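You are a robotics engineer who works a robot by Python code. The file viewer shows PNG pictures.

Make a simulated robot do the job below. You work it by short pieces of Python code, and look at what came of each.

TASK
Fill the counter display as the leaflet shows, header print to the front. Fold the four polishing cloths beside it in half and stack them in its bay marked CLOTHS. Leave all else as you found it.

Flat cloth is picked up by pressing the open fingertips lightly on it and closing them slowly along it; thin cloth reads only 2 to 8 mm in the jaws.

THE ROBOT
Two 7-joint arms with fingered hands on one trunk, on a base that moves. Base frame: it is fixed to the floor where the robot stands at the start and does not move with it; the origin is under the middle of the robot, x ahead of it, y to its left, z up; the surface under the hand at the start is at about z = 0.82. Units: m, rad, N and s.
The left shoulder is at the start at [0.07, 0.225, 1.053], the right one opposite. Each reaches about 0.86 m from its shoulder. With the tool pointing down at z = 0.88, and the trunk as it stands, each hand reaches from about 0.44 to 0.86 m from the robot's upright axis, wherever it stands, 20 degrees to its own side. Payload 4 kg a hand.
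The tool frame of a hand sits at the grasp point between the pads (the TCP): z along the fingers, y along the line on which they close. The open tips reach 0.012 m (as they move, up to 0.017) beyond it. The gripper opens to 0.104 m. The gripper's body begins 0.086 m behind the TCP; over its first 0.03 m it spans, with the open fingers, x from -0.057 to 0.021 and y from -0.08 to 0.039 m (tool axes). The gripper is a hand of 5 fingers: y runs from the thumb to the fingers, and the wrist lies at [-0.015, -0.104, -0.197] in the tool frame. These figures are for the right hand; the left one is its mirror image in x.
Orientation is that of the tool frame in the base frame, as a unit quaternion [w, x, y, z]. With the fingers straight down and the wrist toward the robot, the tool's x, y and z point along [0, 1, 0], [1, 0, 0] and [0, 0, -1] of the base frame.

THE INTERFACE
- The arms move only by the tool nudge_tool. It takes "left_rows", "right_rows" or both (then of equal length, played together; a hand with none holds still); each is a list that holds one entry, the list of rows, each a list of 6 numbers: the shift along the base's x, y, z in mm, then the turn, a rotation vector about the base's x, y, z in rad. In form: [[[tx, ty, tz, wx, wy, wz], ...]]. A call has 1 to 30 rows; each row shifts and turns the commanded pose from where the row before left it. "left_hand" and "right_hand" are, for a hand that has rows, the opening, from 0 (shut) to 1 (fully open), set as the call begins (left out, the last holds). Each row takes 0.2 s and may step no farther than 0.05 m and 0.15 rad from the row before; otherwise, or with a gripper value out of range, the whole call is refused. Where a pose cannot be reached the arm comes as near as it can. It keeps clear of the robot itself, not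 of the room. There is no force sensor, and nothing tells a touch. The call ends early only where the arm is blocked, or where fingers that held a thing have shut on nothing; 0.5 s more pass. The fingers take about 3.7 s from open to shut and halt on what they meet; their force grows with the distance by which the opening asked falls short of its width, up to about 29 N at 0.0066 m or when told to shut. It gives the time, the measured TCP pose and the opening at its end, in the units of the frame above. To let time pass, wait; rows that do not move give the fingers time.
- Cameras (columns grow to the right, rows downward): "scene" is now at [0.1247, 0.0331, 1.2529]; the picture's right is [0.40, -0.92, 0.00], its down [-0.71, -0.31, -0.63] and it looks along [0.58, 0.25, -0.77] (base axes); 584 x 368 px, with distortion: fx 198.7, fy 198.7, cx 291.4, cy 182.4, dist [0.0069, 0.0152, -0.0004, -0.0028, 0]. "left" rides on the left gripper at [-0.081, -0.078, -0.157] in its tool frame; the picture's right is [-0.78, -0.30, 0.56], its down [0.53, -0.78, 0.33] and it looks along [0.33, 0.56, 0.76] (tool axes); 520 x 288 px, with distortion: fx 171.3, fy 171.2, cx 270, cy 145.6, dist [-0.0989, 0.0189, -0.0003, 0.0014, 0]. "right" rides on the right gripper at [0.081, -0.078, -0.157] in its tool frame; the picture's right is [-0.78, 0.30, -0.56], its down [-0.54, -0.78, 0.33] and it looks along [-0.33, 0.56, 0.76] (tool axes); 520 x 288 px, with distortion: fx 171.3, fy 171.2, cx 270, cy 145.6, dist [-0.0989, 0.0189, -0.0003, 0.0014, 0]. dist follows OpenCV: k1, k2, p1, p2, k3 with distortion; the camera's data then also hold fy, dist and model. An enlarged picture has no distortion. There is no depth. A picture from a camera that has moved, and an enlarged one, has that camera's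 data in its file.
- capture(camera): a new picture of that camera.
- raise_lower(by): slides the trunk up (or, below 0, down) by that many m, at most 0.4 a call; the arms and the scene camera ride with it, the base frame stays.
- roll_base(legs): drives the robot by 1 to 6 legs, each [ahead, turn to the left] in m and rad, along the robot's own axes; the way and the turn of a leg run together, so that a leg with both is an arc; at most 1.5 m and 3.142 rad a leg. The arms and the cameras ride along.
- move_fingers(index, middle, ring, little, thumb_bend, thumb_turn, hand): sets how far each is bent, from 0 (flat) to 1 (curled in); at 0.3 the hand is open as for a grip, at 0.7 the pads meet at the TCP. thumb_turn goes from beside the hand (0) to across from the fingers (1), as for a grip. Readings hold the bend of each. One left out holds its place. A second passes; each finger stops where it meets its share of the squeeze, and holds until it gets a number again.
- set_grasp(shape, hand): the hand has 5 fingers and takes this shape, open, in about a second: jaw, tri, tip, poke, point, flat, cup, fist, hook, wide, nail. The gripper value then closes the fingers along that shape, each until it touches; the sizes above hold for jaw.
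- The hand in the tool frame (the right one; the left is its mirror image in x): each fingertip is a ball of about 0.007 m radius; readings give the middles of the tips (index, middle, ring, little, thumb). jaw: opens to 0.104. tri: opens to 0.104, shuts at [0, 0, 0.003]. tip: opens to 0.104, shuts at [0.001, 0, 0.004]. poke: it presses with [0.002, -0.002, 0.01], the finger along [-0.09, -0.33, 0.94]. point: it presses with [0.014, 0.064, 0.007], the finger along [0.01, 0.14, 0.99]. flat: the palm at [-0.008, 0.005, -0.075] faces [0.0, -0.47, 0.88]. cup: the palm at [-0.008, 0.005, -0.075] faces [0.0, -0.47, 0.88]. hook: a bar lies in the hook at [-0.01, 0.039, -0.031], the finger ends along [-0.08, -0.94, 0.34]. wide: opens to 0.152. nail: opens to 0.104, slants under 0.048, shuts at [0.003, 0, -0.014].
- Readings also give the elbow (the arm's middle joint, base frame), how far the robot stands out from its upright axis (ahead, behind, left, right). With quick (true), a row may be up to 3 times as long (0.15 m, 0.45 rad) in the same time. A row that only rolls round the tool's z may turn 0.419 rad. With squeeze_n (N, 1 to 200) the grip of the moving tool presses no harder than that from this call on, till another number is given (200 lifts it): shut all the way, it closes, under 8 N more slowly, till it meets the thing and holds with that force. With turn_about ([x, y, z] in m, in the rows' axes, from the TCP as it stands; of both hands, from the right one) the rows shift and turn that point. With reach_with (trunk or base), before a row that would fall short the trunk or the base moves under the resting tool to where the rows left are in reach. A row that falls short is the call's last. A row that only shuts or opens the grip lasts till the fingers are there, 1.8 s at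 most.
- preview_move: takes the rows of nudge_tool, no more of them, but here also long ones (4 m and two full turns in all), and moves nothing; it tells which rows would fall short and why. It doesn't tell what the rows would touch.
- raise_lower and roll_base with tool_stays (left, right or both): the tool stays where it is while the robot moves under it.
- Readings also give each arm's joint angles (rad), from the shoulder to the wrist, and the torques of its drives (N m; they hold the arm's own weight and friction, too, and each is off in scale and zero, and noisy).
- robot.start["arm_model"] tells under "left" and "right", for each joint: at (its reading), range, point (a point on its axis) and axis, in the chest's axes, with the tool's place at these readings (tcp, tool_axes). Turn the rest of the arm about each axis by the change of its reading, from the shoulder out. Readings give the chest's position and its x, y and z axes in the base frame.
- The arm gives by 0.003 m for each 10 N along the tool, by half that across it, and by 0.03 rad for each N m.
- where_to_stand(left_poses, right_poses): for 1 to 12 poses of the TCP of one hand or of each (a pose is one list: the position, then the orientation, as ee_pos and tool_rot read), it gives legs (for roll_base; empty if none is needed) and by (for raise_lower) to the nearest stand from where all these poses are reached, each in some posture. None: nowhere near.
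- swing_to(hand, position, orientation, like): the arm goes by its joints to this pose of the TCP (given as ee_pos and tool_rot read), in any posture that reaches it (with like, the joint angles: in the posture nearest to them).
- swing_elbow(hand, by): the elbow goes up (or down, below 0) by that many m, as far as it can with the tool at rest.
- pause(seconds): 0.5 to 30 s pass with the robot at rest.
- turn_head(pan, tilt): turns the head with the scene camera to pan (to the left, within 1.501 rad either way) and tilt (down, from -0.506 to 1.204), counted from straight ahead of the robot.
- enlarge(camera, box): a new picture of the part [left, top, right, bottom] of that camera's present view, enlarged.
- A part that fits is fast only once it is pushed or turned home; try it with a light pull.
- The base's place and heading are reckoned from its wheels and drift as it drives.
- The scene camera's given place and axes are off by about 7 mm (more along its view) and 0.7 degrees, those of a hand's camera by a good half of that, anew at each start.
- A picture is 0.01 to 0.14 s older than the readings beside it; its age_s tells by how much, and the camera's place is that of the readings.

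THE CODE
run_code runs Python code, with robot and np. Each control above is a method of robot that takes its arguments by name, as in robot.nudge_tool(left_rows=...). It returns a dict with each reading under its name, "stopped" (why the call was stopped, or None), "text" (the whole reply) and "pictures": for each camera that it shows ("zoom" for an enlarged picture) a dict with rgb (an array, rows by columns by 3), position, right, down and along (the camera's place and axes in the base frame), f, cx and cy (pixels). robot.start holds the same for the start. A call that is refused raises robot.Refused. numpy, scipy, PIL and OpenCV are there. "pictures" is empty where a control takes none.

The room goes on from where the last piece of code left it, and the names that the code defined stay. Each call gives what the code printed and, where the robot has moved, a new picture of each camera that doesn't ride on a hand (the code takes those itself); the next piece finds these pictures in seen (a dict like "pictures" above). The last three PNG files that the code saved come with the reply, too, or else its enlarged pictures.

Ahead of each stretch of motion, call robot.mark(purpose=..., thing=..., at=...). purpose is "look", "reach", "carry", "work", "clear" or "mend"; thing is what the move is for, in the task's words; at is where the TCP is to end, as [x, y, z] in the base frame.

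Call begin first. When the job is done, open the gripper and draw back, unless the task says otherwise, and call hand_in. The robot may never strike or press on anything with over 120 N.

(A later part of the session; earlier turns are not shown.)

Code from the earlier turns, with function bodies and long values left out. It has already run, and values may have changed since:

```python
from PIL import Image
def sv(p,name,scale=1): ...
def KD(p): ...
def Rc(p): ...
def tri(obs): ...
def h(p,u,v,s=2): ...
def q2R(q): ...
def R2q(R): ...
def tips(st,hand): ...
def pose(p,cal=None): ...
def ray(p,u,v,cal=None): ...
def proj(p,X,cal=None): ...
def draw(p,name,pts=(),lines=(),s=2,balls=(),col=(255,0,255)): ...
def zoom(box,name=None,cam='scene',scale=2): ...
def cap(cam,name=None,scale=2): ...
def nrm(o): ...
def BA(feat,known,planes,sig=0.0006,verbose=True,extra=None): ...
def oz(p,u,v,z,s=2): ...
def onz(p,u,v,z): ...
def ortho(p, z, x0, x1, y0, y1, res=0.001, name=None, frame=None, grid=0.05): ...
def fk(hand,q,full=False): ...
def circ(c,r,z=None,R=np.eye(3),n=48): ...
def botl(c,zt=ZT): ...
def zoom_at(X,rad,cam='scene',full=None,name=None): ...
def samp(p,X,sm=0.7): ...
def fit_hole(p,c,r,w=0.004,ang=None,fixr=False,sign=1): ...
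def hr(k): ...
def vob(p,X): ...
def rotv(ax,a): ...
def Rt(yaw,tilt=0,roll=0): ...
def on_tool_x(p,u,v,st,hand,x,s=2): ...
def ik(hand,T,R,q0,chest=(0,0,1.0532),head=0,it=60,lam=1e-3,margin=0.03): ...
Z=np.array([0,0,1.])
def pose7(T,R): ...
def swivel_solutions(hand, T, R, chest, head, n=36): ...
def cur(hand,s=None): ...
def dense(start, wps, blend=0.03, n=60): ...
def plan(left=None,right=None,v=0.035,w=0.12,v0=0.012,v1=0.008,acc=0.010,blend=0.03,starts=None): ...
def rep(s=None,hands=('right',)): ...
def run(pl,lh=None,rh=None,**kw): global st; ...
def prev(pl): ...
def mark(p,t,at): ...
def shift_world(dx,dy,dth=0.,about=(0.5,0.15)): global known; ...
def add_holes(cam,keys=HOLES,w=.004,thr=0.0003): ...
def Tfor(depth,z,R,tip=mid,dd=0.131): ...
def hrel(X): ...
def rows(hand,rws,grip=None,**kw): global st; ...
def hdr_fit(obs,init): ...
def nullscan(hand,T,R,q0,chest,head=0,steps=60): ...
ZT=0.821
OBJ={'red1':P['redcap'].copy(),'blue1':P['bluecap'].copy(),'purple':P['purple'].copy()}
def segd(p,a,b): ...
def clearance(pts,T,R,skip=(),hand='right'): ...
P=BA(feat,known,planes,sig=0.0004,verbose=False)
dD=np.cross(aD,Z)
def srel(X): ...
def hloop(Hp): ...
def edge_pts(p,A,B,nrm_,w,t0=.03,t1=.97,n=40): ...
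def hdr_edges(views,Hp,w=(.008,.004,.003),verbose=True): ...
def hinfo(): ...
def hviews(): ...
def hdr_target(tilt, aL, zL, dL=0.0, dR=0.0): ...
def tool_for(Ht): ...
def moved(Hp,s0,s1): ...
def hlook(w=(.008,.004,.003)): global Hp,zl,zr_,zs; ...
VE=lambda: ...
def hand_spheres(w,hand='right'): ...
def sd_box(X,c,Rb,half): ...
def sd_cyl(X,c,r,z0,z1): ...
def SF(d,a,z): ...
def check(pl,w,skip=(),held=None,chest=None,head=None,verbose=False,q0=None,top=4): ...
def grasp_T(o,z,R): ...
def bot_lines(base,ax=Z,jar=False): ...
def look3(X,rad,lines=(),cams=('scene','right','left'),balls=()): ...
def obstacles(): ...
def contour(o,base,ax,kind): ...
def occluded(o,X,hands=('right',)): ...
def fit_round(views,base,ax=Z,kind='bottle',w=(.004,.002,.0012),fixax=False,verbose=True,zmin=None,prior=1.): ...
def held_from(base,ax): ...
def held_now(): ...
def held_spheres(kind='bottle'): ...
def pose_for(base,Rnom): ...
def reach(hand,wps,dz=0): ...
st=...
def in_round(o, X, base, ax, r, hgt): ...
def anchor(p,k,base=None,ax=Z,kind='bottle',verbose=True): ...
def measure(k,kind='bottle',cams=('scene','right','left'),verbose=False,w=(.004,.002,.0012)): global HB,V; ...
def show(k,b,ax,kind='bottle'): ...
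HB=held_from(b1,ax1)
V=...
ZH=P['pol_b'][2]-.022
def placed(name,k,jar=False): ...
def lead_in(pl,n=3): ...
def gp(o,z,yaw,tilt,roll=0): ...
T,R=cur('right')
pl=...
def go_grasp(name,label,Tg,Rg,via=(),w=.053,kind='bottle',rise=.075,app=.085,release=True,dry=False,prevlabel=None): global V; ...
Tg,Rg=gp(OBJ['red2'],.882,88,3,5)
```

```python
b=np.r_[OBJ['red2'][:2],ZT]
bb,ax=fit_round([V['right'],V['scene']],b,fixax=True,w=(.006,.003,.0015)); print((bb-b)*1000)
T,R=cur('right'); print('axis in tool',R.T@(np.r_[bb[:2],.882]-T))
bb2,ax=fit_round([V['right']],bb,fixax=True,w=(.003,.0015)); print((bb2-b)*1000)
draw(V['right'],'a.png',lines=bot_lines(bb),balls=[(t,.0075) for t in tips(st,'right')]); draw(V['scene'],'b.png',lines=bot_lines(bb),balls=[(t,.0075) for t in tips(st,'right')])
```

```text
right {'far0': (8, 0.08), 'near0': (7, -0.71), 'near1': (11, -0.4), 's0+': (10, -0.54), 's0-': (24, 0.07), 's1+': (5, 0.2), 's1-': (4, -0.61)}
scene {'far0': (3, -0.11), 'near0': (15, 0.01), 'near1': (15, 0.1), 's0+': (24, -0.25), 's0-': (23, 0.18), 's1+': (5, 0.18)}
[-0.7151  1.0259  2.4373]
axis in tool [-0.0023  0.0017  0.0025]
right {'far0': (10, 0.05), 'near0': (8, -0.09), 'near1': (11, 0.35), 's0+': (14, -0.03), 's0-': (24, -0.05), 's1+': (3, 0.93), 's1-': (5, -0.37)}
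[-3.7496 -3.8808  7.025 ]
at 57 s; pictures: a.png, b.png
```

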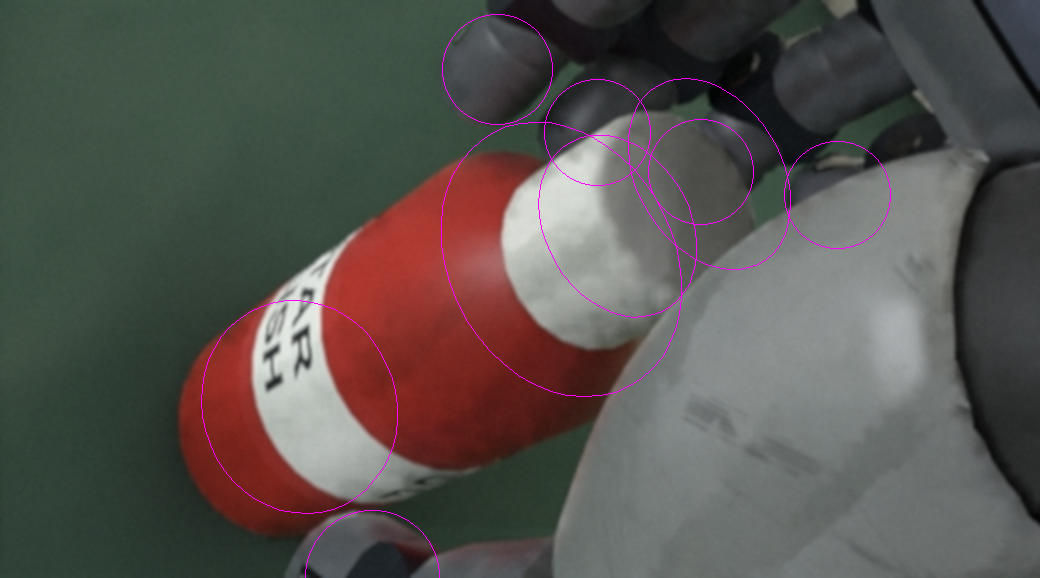

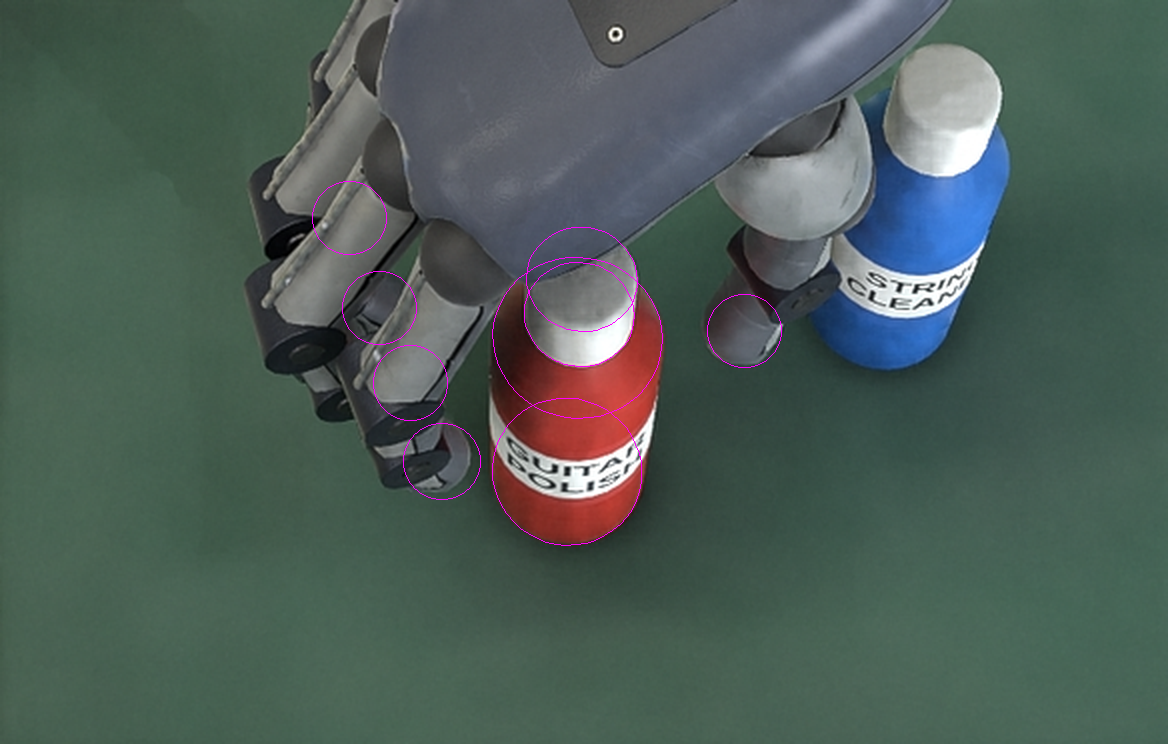

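```python
def grip(name,kind='bottle',shift=(0,0,0),sq=12):
    global HB,V
    sh=np.array(shift,float); b=np.r_[OBJ[name][:2],ZT]+sh/1000
    rows('right',[np.r_[sh,0,0,0],np.zeros(6)],grip=0.0,squeeze_n=sq); print('w',st['right_grip_width'],st['right_fingertips'])
    HB=held_from(b,Z); OBJ.pop(name)
    p=zoom_at([b,b+Z*(.105 if kind=='bottle' else .057)],.025,'right')
    bb,ax=fit_round([p],b,kind=kind,w=(.006,.004,.002,.0012),prior=4,verbose=False); print('in hand: change',np.round((bb-b)*1000,1),'tilt',np.round(np.degrees(ax[:2]),1))
    draw(p,'c.png',lines=bot_lines(bb,ax,kind=='jar'))
    if np.linalg.norm(bb-b)<.006 and ax[2]>.99: HB=held_from(np.r_[bb[:2],ZT+.0005],ax)
def carry(label,k,Rp,via=(),kind='bottle',hov=.007,lift=.03,dry=False,blend=.05):
    T,R=cur('right')
    pl=plan(right=[(T+Z*lift,R)]+list(via)+[pose_for(P[k]+Z*hov,Rp)],blend=blend,v=.04,v1=.005,acc=.007)
    check(pl,.028 if kind=='bottle' else .036,held=held_spheres(kind),top=5,skip=('deck',))
    t=robot.preview_move(right_rows=[pl['right']['rows'][:30].tolist()])['text'].split('\n')[0]; print(t)
    if dry or not t.startswith('every'): return False
    mark('carry',label,pose_for(np.r_[P[k][:2],ZH],Rp)[0]); run(pl); rep()
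    b,ax=measure(k,kind,w=(.006,.004,.002,.0012)); show(k,b,ax,kind); return True
def insert(k,Rp,kind='bottle'):
    global V
    b,ax=held_now(); off=np.linalg.norm((b-P[k])[:2])
    pl=plan(right=[pose_for(P[k]+Z*.003,Rp),pose_for(np.r_[P[k][:2],ZH-.0003],Rp)],v=.007,v0=.002,v1=.003,acc=.0012,blend=.001)
    run(pl); b,ax=held_now(); V=look3([b+Z*(.1 if kind=='bottle' else .055),P[k]],.025,bot_lines(b,ax,kind=='jar')+[circ(P[k],hr(k))])
grip('red2',shift=(-1.5,-2.3,0))
Rp=Rt(72,3,5)
carry('red bottle (guitar polish)','pol_f',Rp,via=[pose_for(np.r_[.39,-.07,.895],Rg),pose_for(P['pol_f']+Z*.04,Rp)])
```

```text
w 0.031 [[0.0055, 0.022, 0.0041], [-0.0113, 0.0226, 0.0038], [-0.0272, 0.0242, 0.0001], [-0.0413, 0.0282, -0.0116], [0.0004, -0.0245, 0.0024]]
in hand: change [-1.3 -0.5  2.4] tilt [-0.4 -2.8]
right n 15 ik err 0.0001 q end [ 1.38 -0.05 -1.46  1.3   1.39 -0.98  0.09] elbow [ 0.47 -0.19  1.1 ]
[(0.018, 'r', 'blue2', 0, 56), (0.022, 'r', 'red1', 14, 36), (0.072, 'r', 'header', 15, 68), (0.093, 'r', 'purple', 7, 'arm/held13'), (0.106, 'r', 'rail', 15, 36)]
every row is in reach
right rows 15 err mm [-0.1 -0.1 -0.6] deg [ 0.15 -0.08  0.03]
right tcp [0.568  0.2165 0.9231] w 0.0269 elbow [0.476, -0.191, 1.117] q [1.429, -0.044, -1.525, 1.304, 1.447, -0.927, 0.105]
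t 61.0 stopped None chest [0.0813, 0.0004, 1.1627] base [0.0797, 0.0038, 0.002]
views ['scene', 'right', 'left'] foot-hole mm [2.8 1.7 6.3] tilt deg [1.3 0.1] change [ 2.9  1.7 -0. ]
at 61 s; pictures: scene, a.png, b.png, c.png
```

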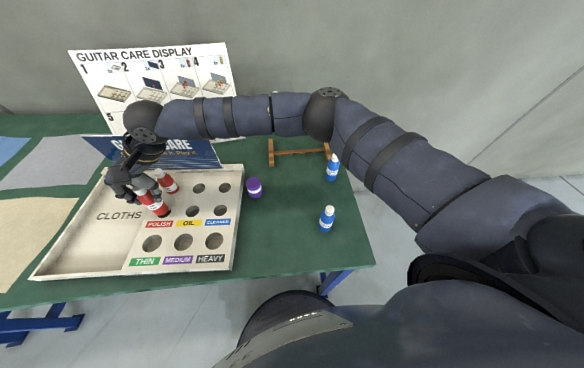

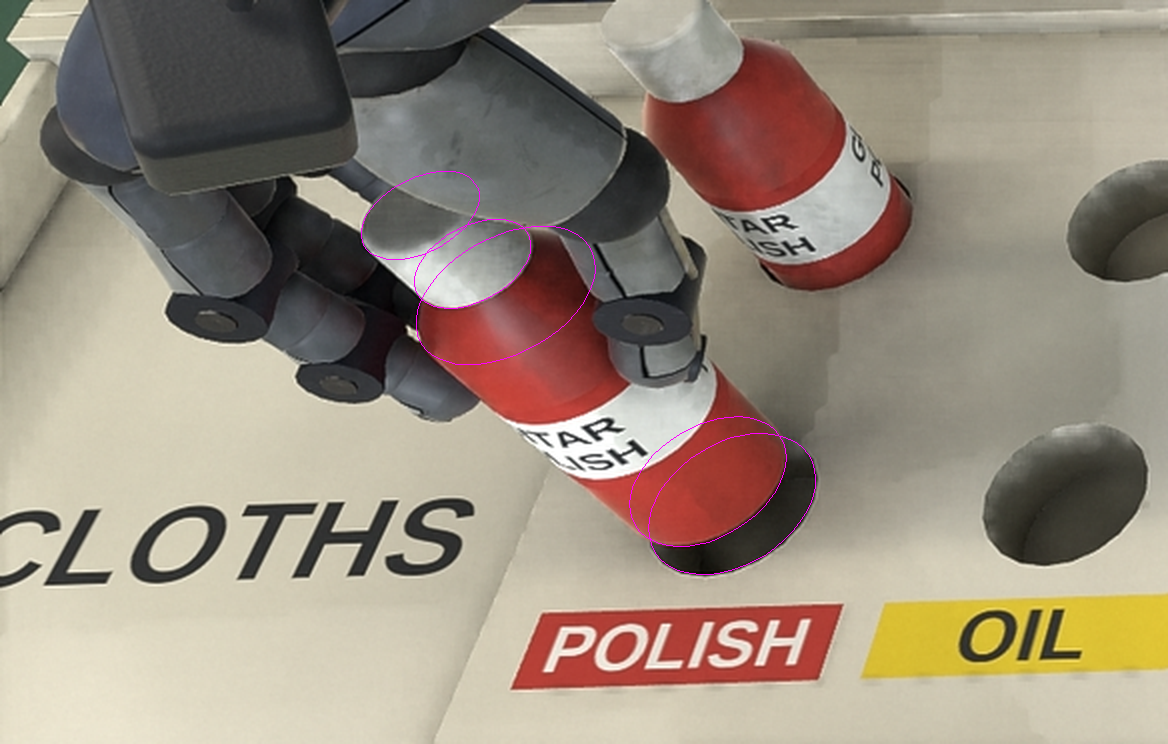

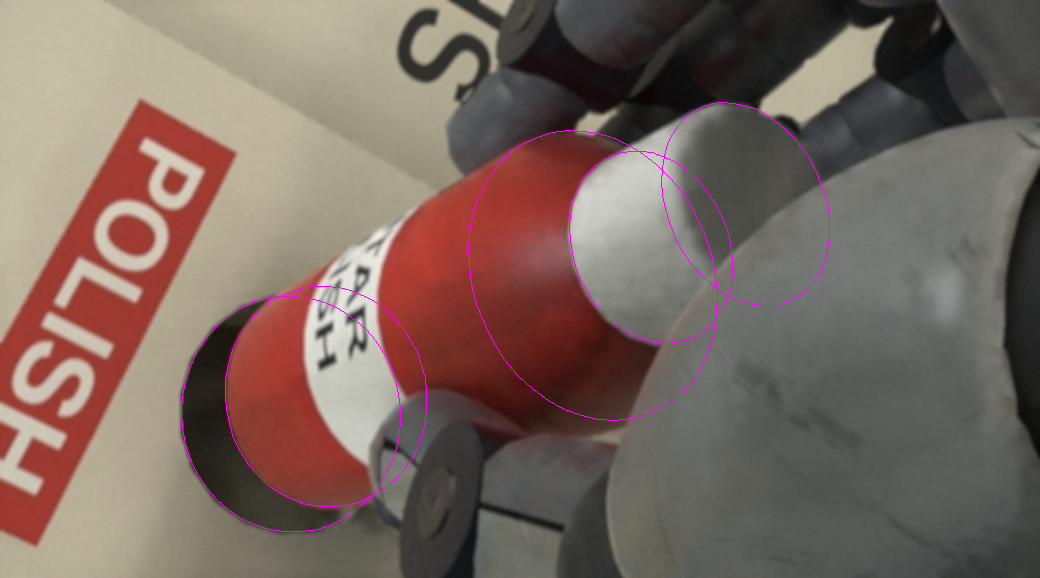

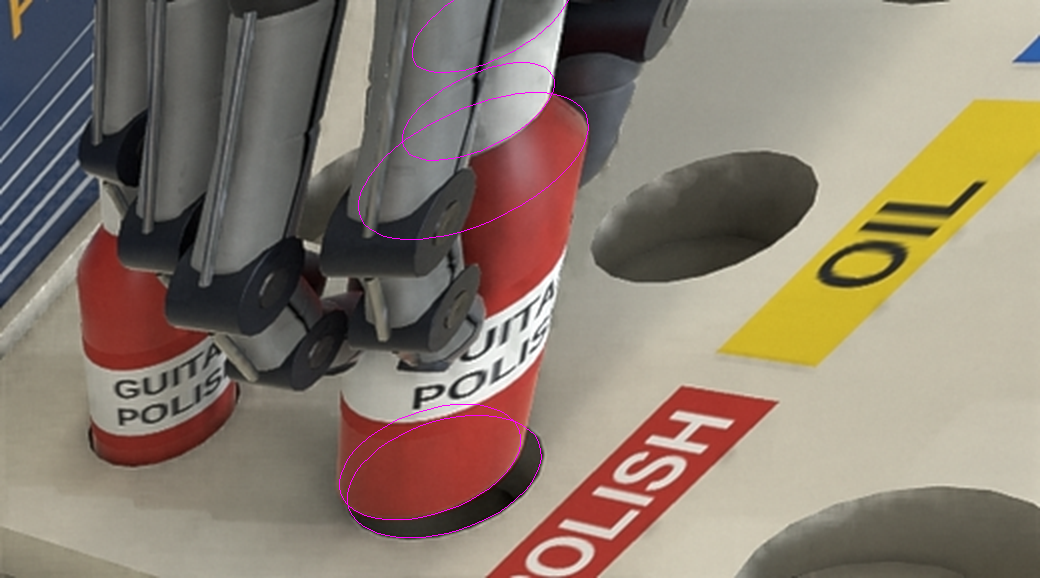

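```python
insert('pol_f',Rp); rep(); placed('red2','pol_f')
Tg,Rg=gp(OBJ['yel1'],.882,-5,10)
go_grasp('yel1','yellow bottle (lemon oil)',Tg,Rg,via=[(SF(-.13,.0,.985),Rt(35,6)),(SF(0,-.085,.985),Rt(10,8))],dry=True)
```

```text
right rows 7 err mm [ 0.3 -0.4  1. ] deg [-0.06  0.17 -0.02]
right tcp [0.564  0.2142 0.8954] w 0.0257 elbow [0.474, -0.195, 1.102] q [1.386, -0.033, -1.56, 1.326, 1.379, -0.88, 0.129]
t 62.7 stopped None chest [0.081, -0.0, 1.1627] base [0.0797, 0.0038, 0.002]
right n 25 ik err 0.0002 q end [ 1.42  0.32 -1.63  1.01  0.78 -0.9   1.1 ] elbow [ 0.47 -0.31  1.11]
[(-0.001, 'r', 'red2', 0, 12), (0.007, 'r', 'yel1', 25, 4), (0.018, 'r', 'red1', 0, 36), (0.019, 'r', 'black', 25, 12), (0.026, 'r', 'header', 13, 28)]
every row is in reach
at 63 s; pictures: scene, a.png, b.png, c.png
```

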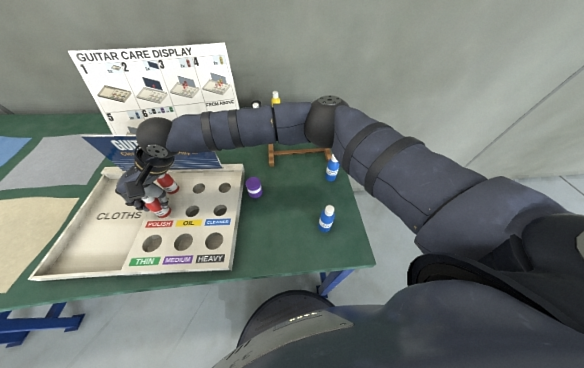

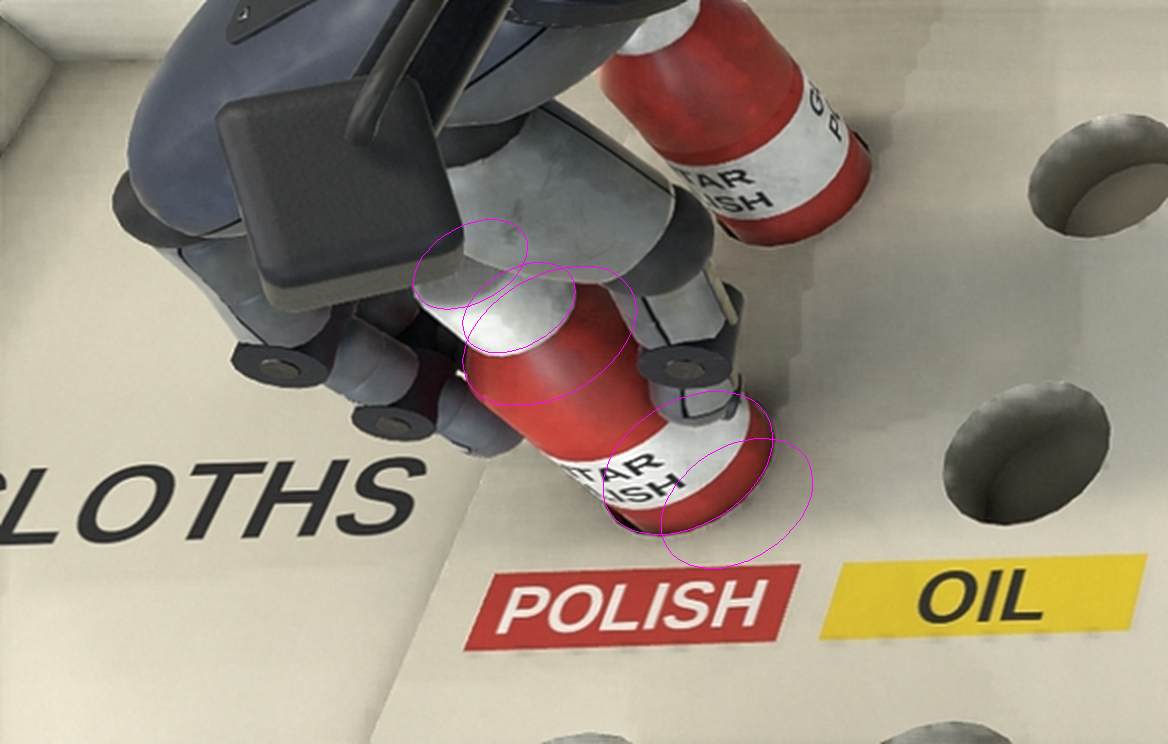

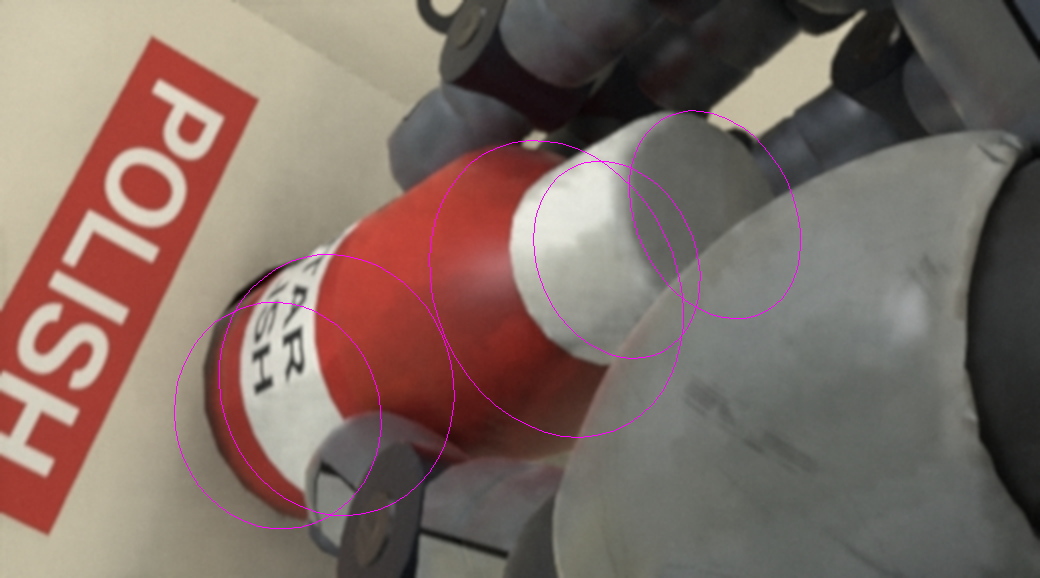

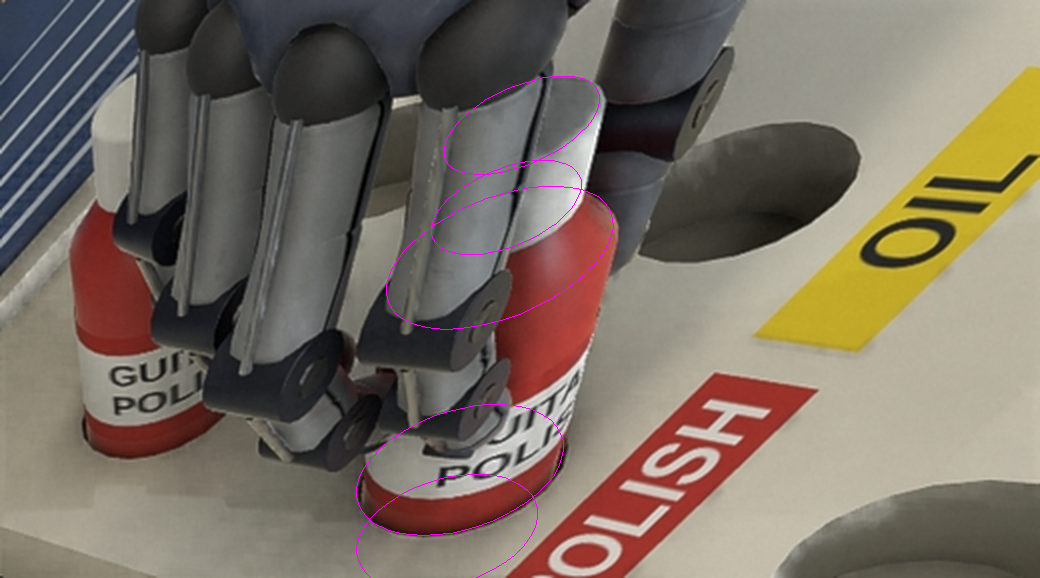

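```python
Tg,Rg=gp(OBJ['yel2'],.882,-12,12)
go_grasp('yel2','yellow bottle (lemon oil)',Tg,Rg,via=[(SF(-.11,-.02,.985),Rt(35,6))],w=.056,prevlabel='red bottle (guitar polish)')
```

```text
right n 27 ik err 0.0002 q end [ 1.4   0.28 -1.59  0.67  0.85 -0.77  0.94] elbow [ 0.47 -0.3   1.11]
[(-0.001, 'r', 'red2', 0, 12), (0.007, 'r', 'yel2', 27, 4), (0.013, 'r', 'header', 14, 0), (0.018, 'r', 'red1', 0, 36), (0.029, 'r', 'deck', 0, 12)]
every row is in reach
right rows 24 err mm [ 0.1  0.2 -1.1] deg [ 0.09 -0.09  0.18]
right tcp [ 0.9012 -0.2155  0.8848] w 0.0554 elbow [0.467, -0.301, 1.105] q [1.396, 0.288, -1.557, 0.681, 0.834, -0.773, 0.93]
t 69.4 stopped None chest [0.0812, 0.0001, 1.1609] base [0.0797, 0.0038, 0.002]
at 69 s; pictures: scene, a.png, b.png
```

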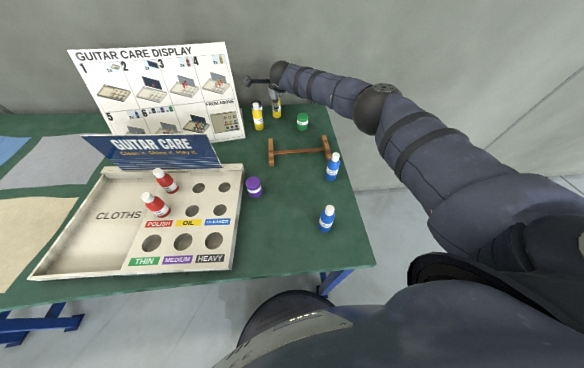

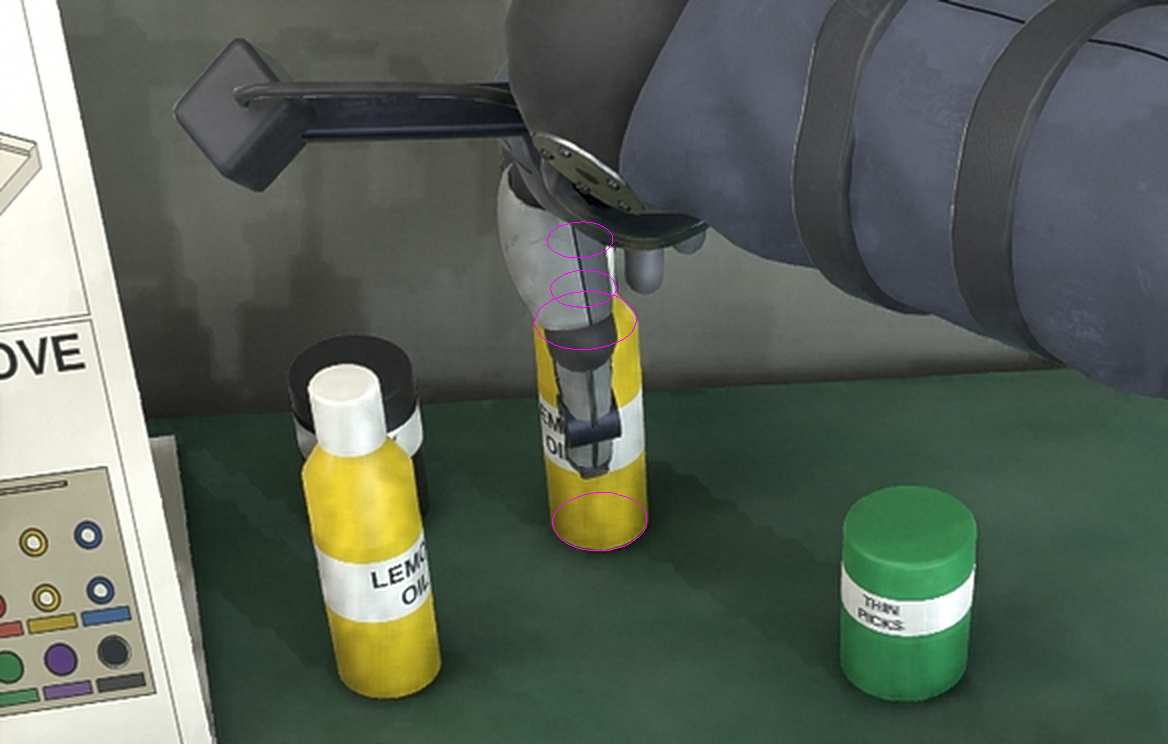

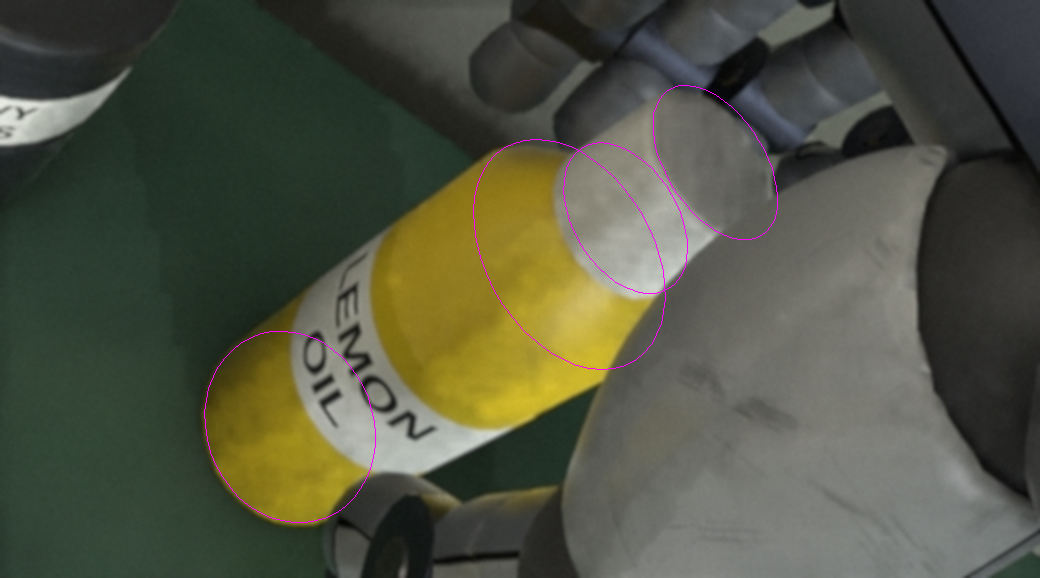

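```python
bj=np.r_[OBJ['black'][:2],ZT]; pj=zoom_at([bj,bj+Z*.057],.025,'right'); draw(pj,'j.png',lines=bot_lines(bj,jar=True))
def grip(name,kind='bottle',shift=(0,0,0),sq=12):
    global HB,V
    sh=np.array(shift,float); b=np.r_[OBJ[name][:2],ZT]+sh/1000
    rows('right',[np.r_[sh,0,0,0]]+[np.zeros(6)]*4,grip=0.0,squeeze_n=sq); print('w',st['right_grip_width'],st['right_fingertips'])
    HB=held_from(b,Z); OBJ.pop(name)
    p=zoom_at([b,b+Z*(.105 if kind=='bottle' else .057)],.025,'right')
    bb,ax=fit_round([p],b,kind=kind,w=(.006,.004,.002,.0012),prior=4,verbose=False); print('in hand: change',np.round((bb-b)*1000,1),'tilt',np.round(np.degrees(ax[:2]),1))
    T,R=cur('right')
    if np.linalg.norm(bb-b)<.007 and ax[2]>.99:
        o=pose(p)[0]; bb=o+(bb-o)*(ZT+.0005-o[2])/(bb[2]-o[2]); HB=held_from(bb,ax)
grip('yel2')
Rp=Rt(3,12)
carry('yellow bottle (lemon oil)','oil_b',Rp,via=[pose_for(np.r_[.85,-.20,.935],Rg),pose_for(SF(-.075,-.075,.925),Rp),pose_for(P['oil_b']+Z*.045-dD*.008,Rp)])
Image.open('j.png').save('c.png')
```

```text
w 0.0262 [[0.0058, 0.019, 0.0049], [-0.0118, 0.02, 0.0041], [-0.027, 0.0128, 0.001], [-0.0411, 0.0152, -0.0126], [-0.0004, -0.0219, 0.0021]]
in hand: change [-1.4  2.4  6.2] tilt [-4.2  2. ]
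right n 20 ik err 0.0002 q end [ 1.47  0.03 -1.64  1.63  0.69 -1.5   1.62] elbow [ 0.48 -0.21  1.13]
[(0.009, 'r', 'header', 20, 32), (0.038, 'r', 'yel1', 6, 'arm/held13'), (0.039, 'r', 'red1', 20, 0), (0.042, 'r', 'black', 1, 'arm/held15'), (0.043, 'r', 'rail', 20, 'arm/held13')]
every row is in reach
right rows 20 err mm [0.1 0.1 0.5] deg [-0.13 -0.09 -0.28]
right tcp [0.617  0.1205 0.9246] w 0.0252 elbow [0.479, -0.213, 1.134] q [1.487, 0.023, -1.66, 1.625, 0.7, -1.491, 1.637]
t 76.2 stopped None chest [0.0811, 0.0004, 1.1634] base [0.0797, 0.0038, 0.002]
views ['scene', 'right', 'left'] foot-hole mm [ 1.6 -0.2  7. ] tilt deg [ 0.9 -1.1] change [ 1.4 -0.2 -0.5]
at 76 s; pictures: scene, a.png, b.png, c.png
```

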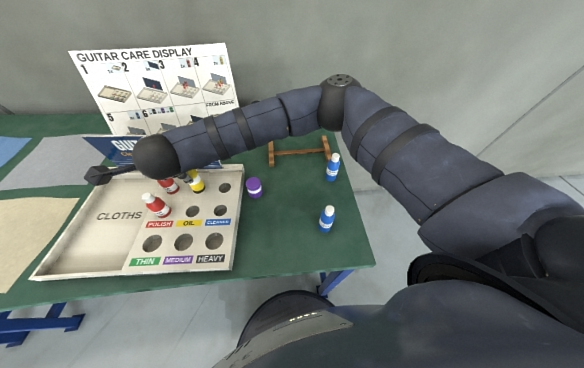

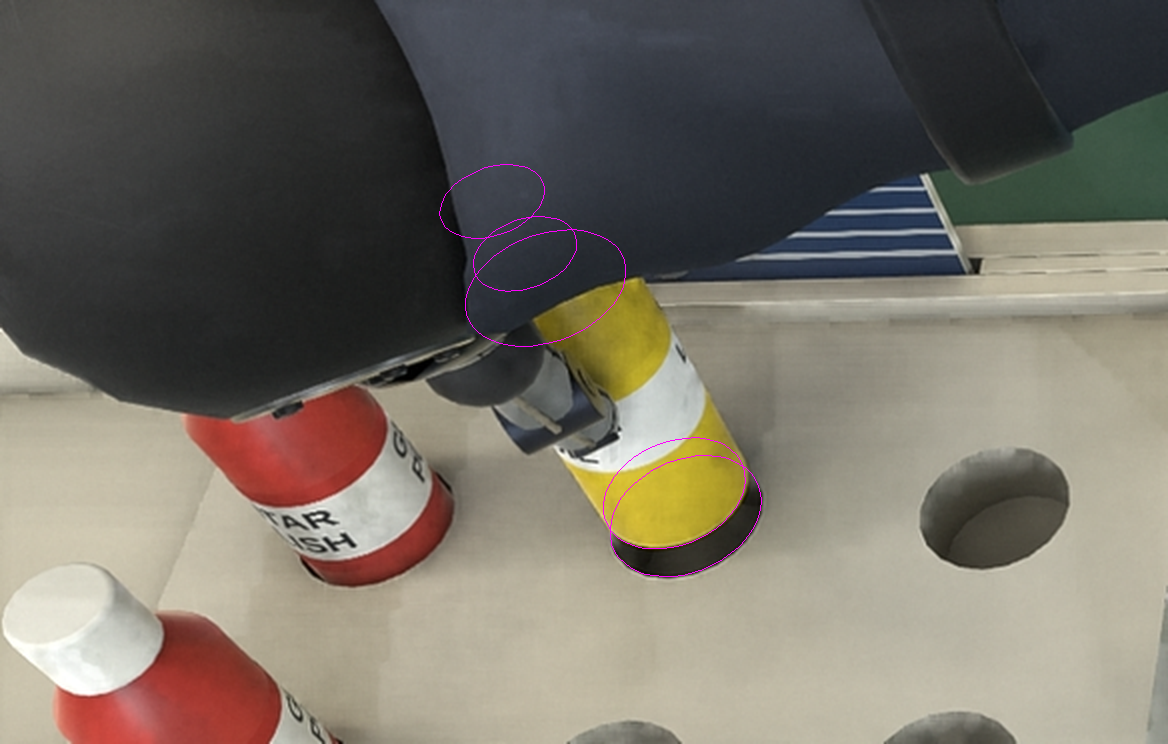

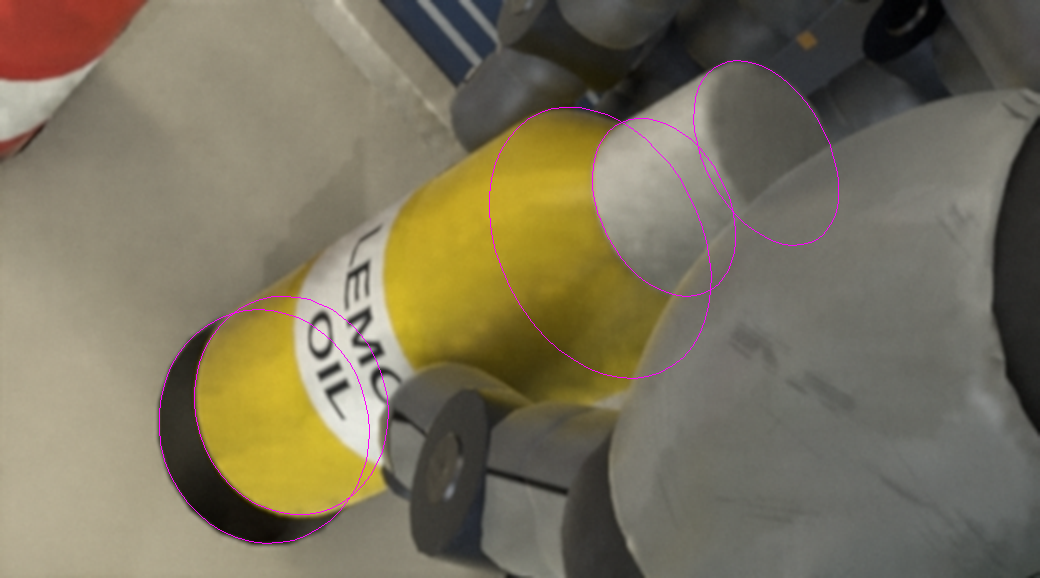

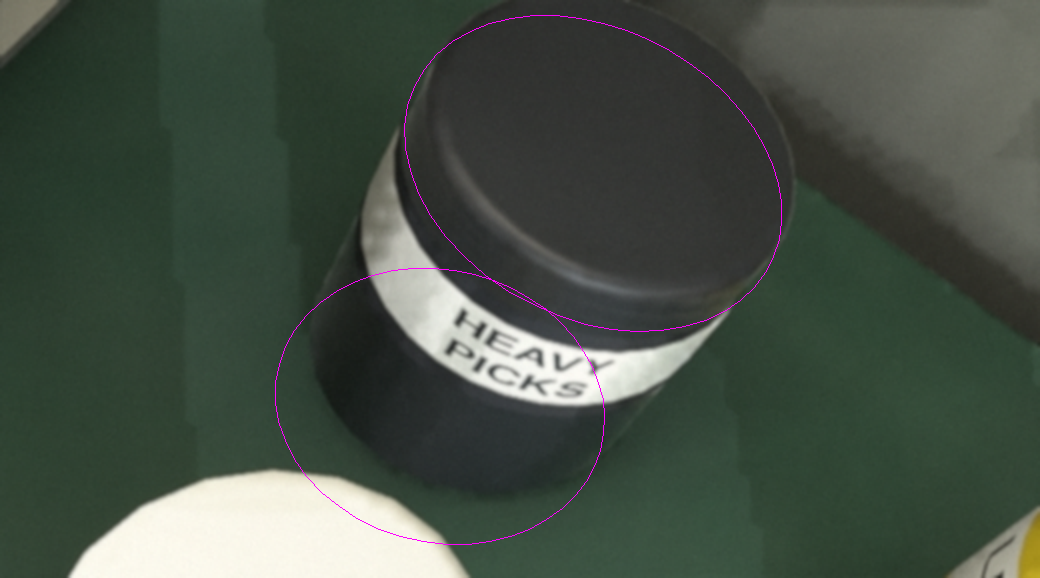

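```python
insert('oil_b',Rp); rep(); placed('yel2','oil_b')
OBJ['black']=OBJ['black']+[.006,-.002,0]
Tg,Rg=gp(OBJ['yel1'],.882,20,8)
VIA=[(SF(-.08,-.055,.975),Rt(8,10)),(SF(.02,-.085,.975),Rt(14,9))]
go_grasp('yel1','yellow bottle (lemon oil)',Tg,Rg,via=VIA,dry=True,w=.05)
```

```text
right rows 7 err mm [-0.4  1.1  1.4] deg [-0.07  0.39  0.  ]
right tcp [0.614  0.123  0.8966] w 0.0262 elbow [0.477, -0.207, 1.118] q [1.442, 0.003, -1.7, 1.602, 0.644, -1.477, 1.655]
t 77.9 stopped None chest [0.0806, 0.0003, 1.1634] base [0.0797, 0.0038, 0.002]
right n 21 ik err 0.0002 q end [ 1.41  0.37 -1.59  0.92  1.27 -0.66  0.33] elbow [ 0.46 -0.33  1.11]
[(-0.002, 'r', 'yel2', 0, 48), (0.007, 'r', 'yel1', 21, 4), (0.01, 'r', 'header', 4, 32), (0.021, 'r', 'black', 21, 24), (0.027, 'r', 'deck', 2, 48)]
every row is in reach
at 78 s; pictures: scene, a.png, b.png, c.png
```

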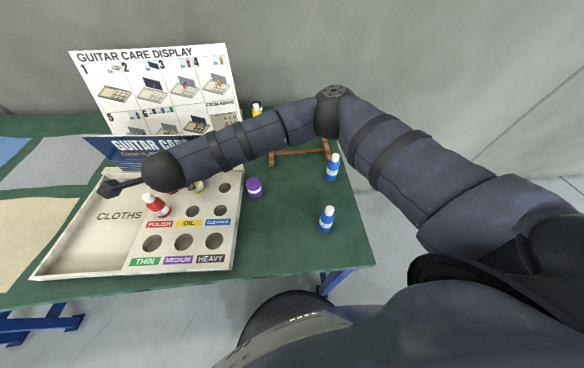

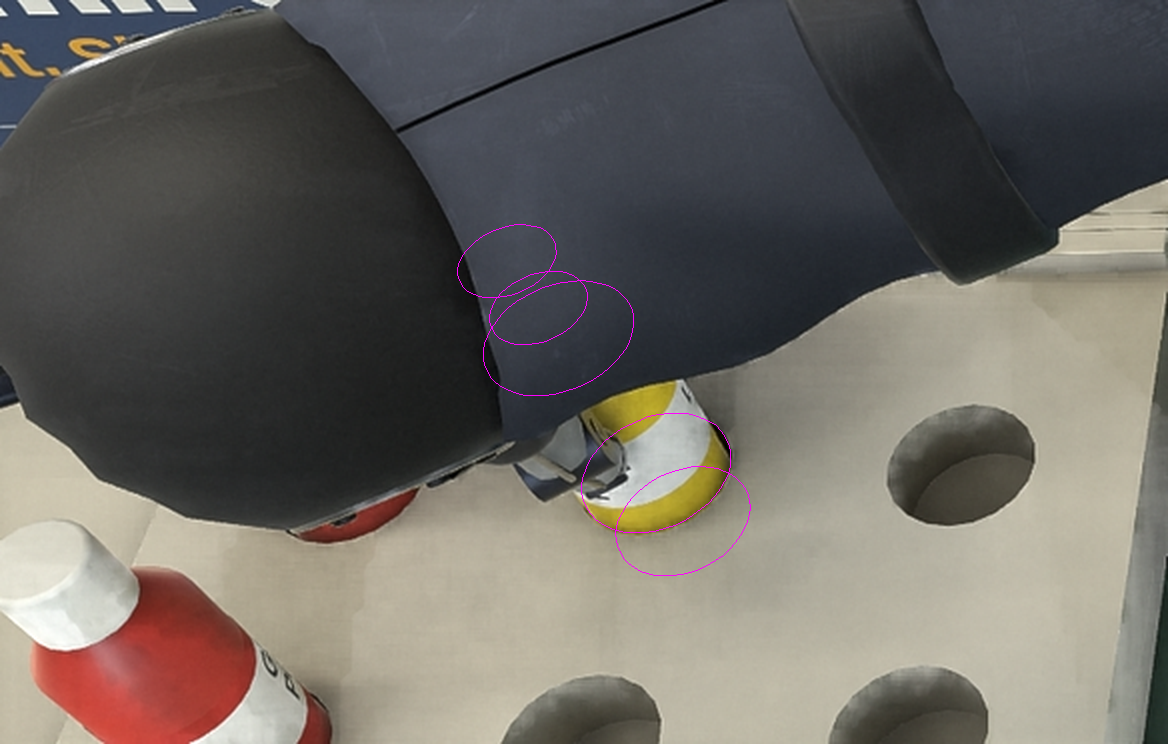

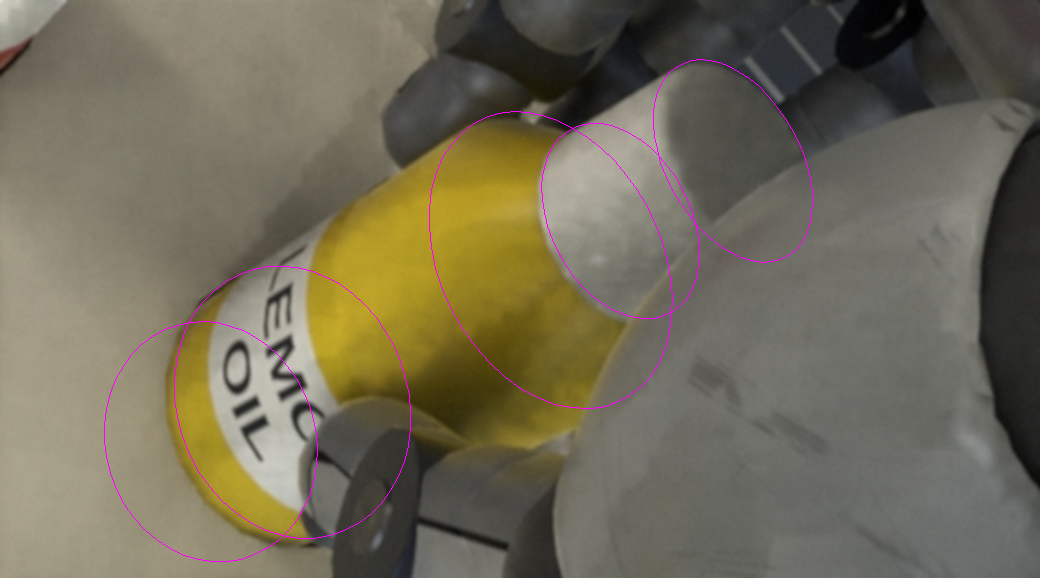

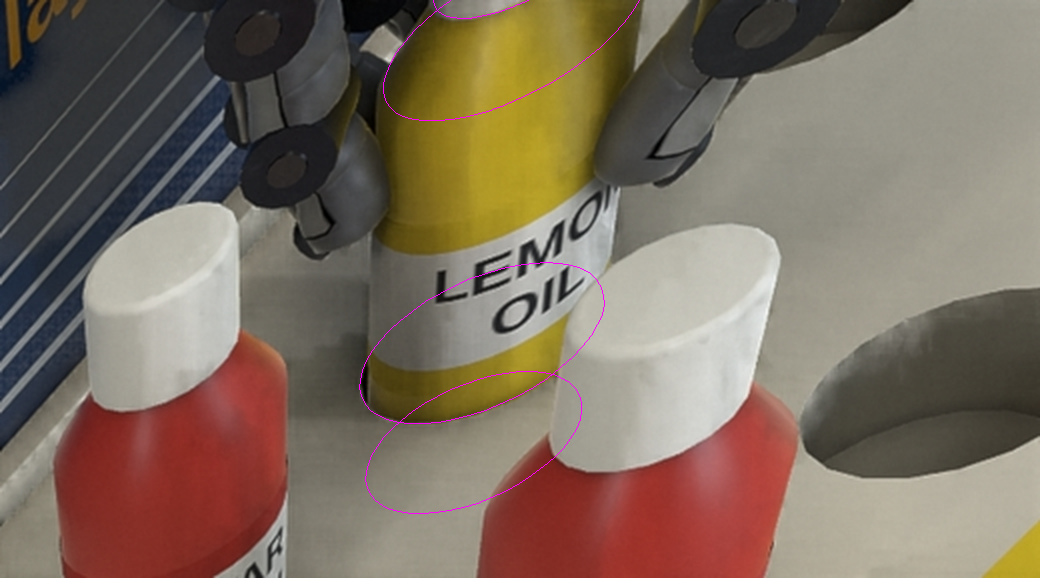

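```python
go_grasp('yel1','yellow bottle (lemon oil)',Tg,Rg,via=VIA,w=.05)
pj2=zoom_at([bj,bj+Z*.057],.025,'right'); draw(pj2,'c.png',lines=bot_lines(bj,jar=True))
```

```text
right n 21 ik err 0.0002 q end [ 1.41  0.37 -1.59  0.92  1.27 -0.66  0.33] elbow [ 0.46 -0.33  1.11]
[(-0.002, 'r', 'yel2', 0, 48), (0.007, 'r', 'yel1', 21, 4), (0.01, 'r', 'header', 4, 32), (0.021, 'r', 'black', 21, 24), (0.027, 'r', 'deck', 2, 48)]
every row is in reach
right rows 18 err mm [-0.1 -0.4 -1.1] deg [-0.09 -0.09  0.16]
right tcp [ 0.8499 -0.1265  0.8849] w 0.0492 elbow [0.46, -0.329, 1.1131] q [1.414, 0.379, -1.59, 0.925, 1.265, -0.656, 0.326]
t 83.2 stopped None chest [0.0811, 0.0001, 1.1629] base [0.0797, 0.0038, 0.002]
at 83 s; pictures: scene, a.png, b.png, c.png
```

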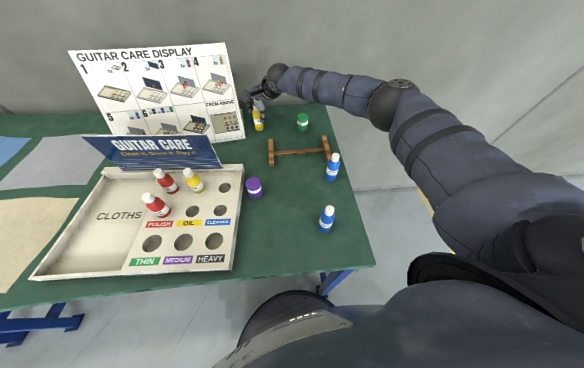

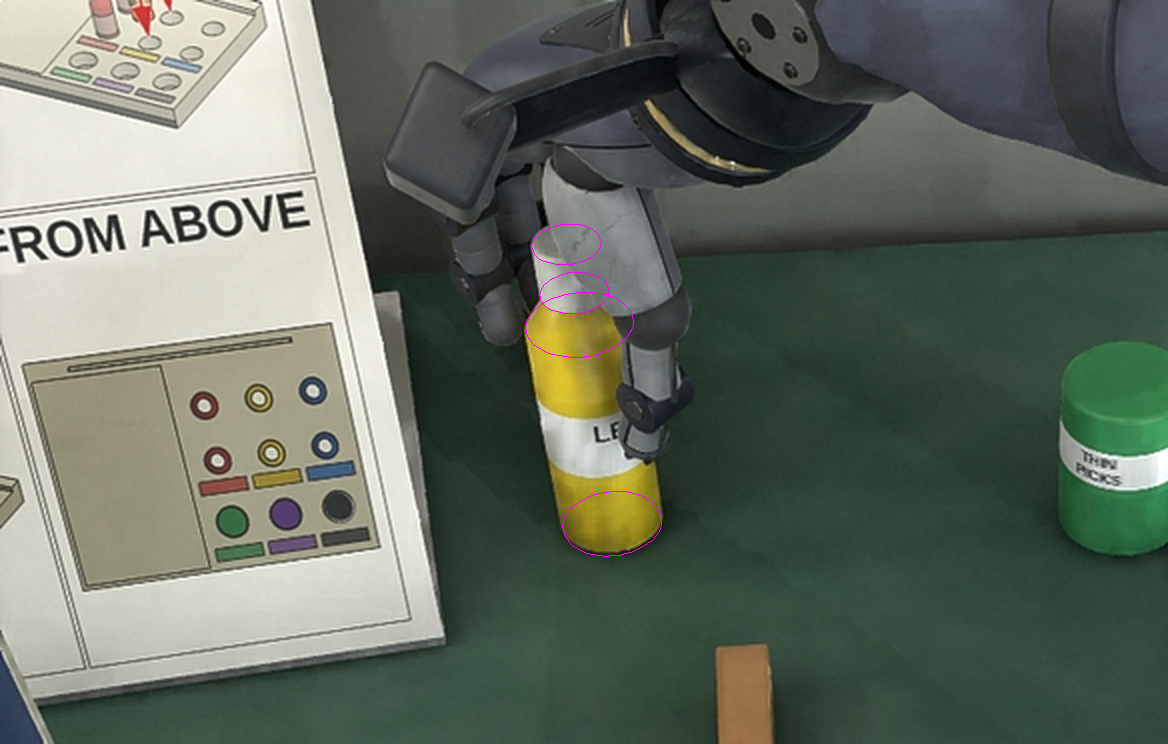

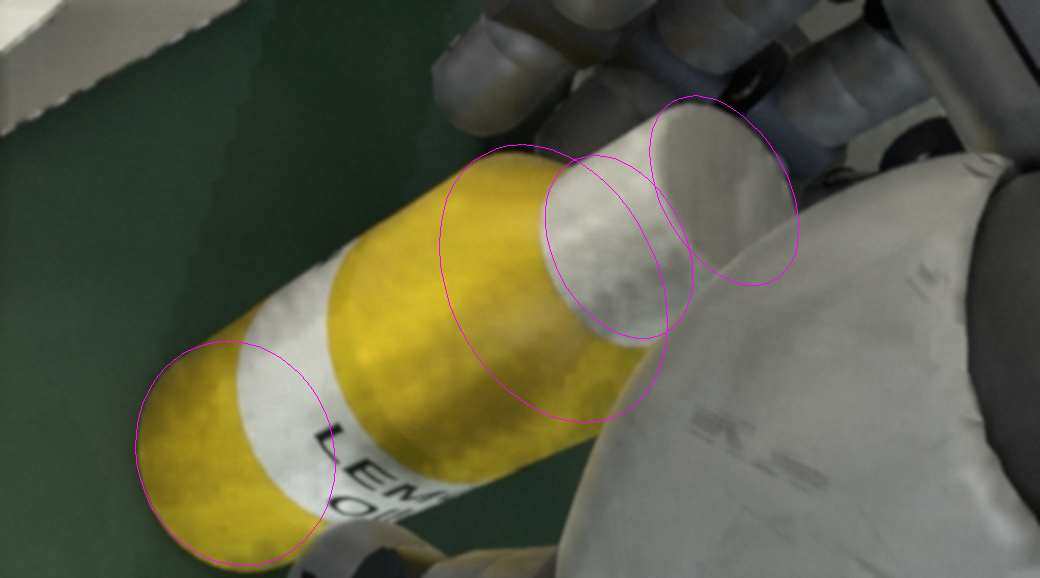

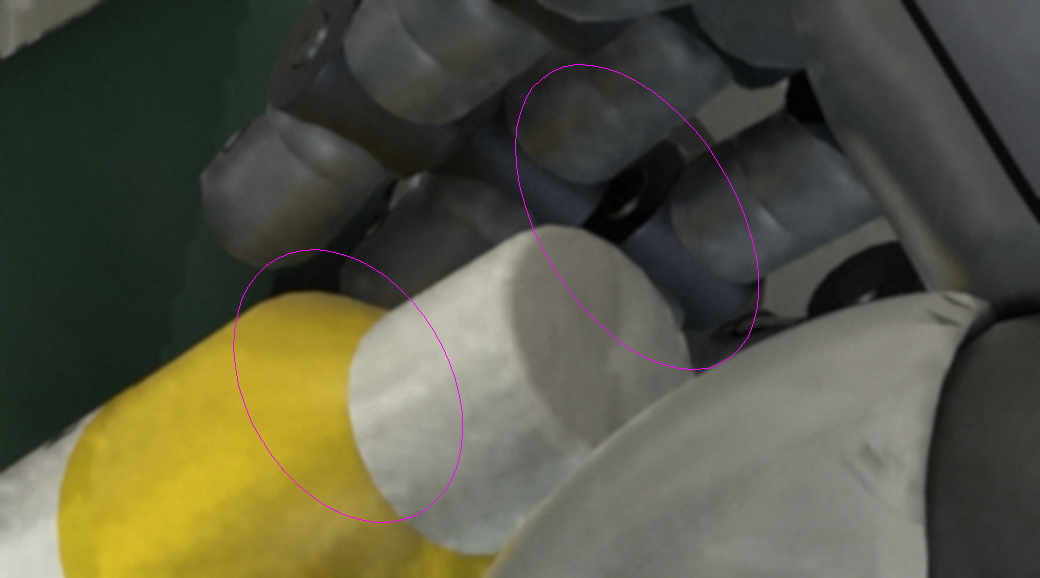

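```python
grip('yel1')
Rp=Rt(-12,8)
carry('yellow bottle (lemon oil)','oil_f',Rp,via=[pose_for(np.r_[.80,-.13,.905],Rg),pose_for(SF(-.12,-.075,.925),Rt(-3,8)),pose_for(P['oil_f']+Z*.045-dD*.01,Rp)])
```

```text
w 0.0259 [[0.0055, 0.0185, 0.0038], [-0.012, 0.02, 0.0039], [-0.0269, 0.013, -0.0004], [-0.0416, 0.0151, -0.0137], [-0.0001, -0.0221, 0.0027]]
in hand: change [-1.  -0.   2.3] tilt [-2.9 -0.4]
right n 18 ik err 0.0002 q end [ 1.55 -0.17 -1.71  1.62  0.87 -1.75  1.99] elbow [ 0.47 -0.15  1.15]
[(0.019, 'r', 'yel2', 18, 18), (0.026, 'r', 'black', 0, 28), (0.03, 'r', 'leaflet', 1, 8), (0.032, 'r', 'leafback', 0, 6), (0.038, 'r', 'purple', 10, 'arm/held13')]
every row is in reach
right rows 18 err mm [ 0.3 -0.4 -0.2] deg [-0.11  0.1   0.18]
right tcp [0.5465 0.1437 0.9239] w 0.024 elbow [0.472, -0.153, 1.143] q [1.508, -0.161, -1.682, 1.627, 0.827, -1.77, 1.967]
t 89.6 stopped None chest [0.081, 0.0003, 1.1654] base [0.0797, 0.0038, 0.002]
views ['scene', 'right', 'left'] foot-hole mm [ 1.8 -1.   5.6] tilt deg [ 0.4 -1.3] change [ 1.6 -0.5 -1.2]
at 90 s; pictures: scene, a.png, b.png, c.png
```

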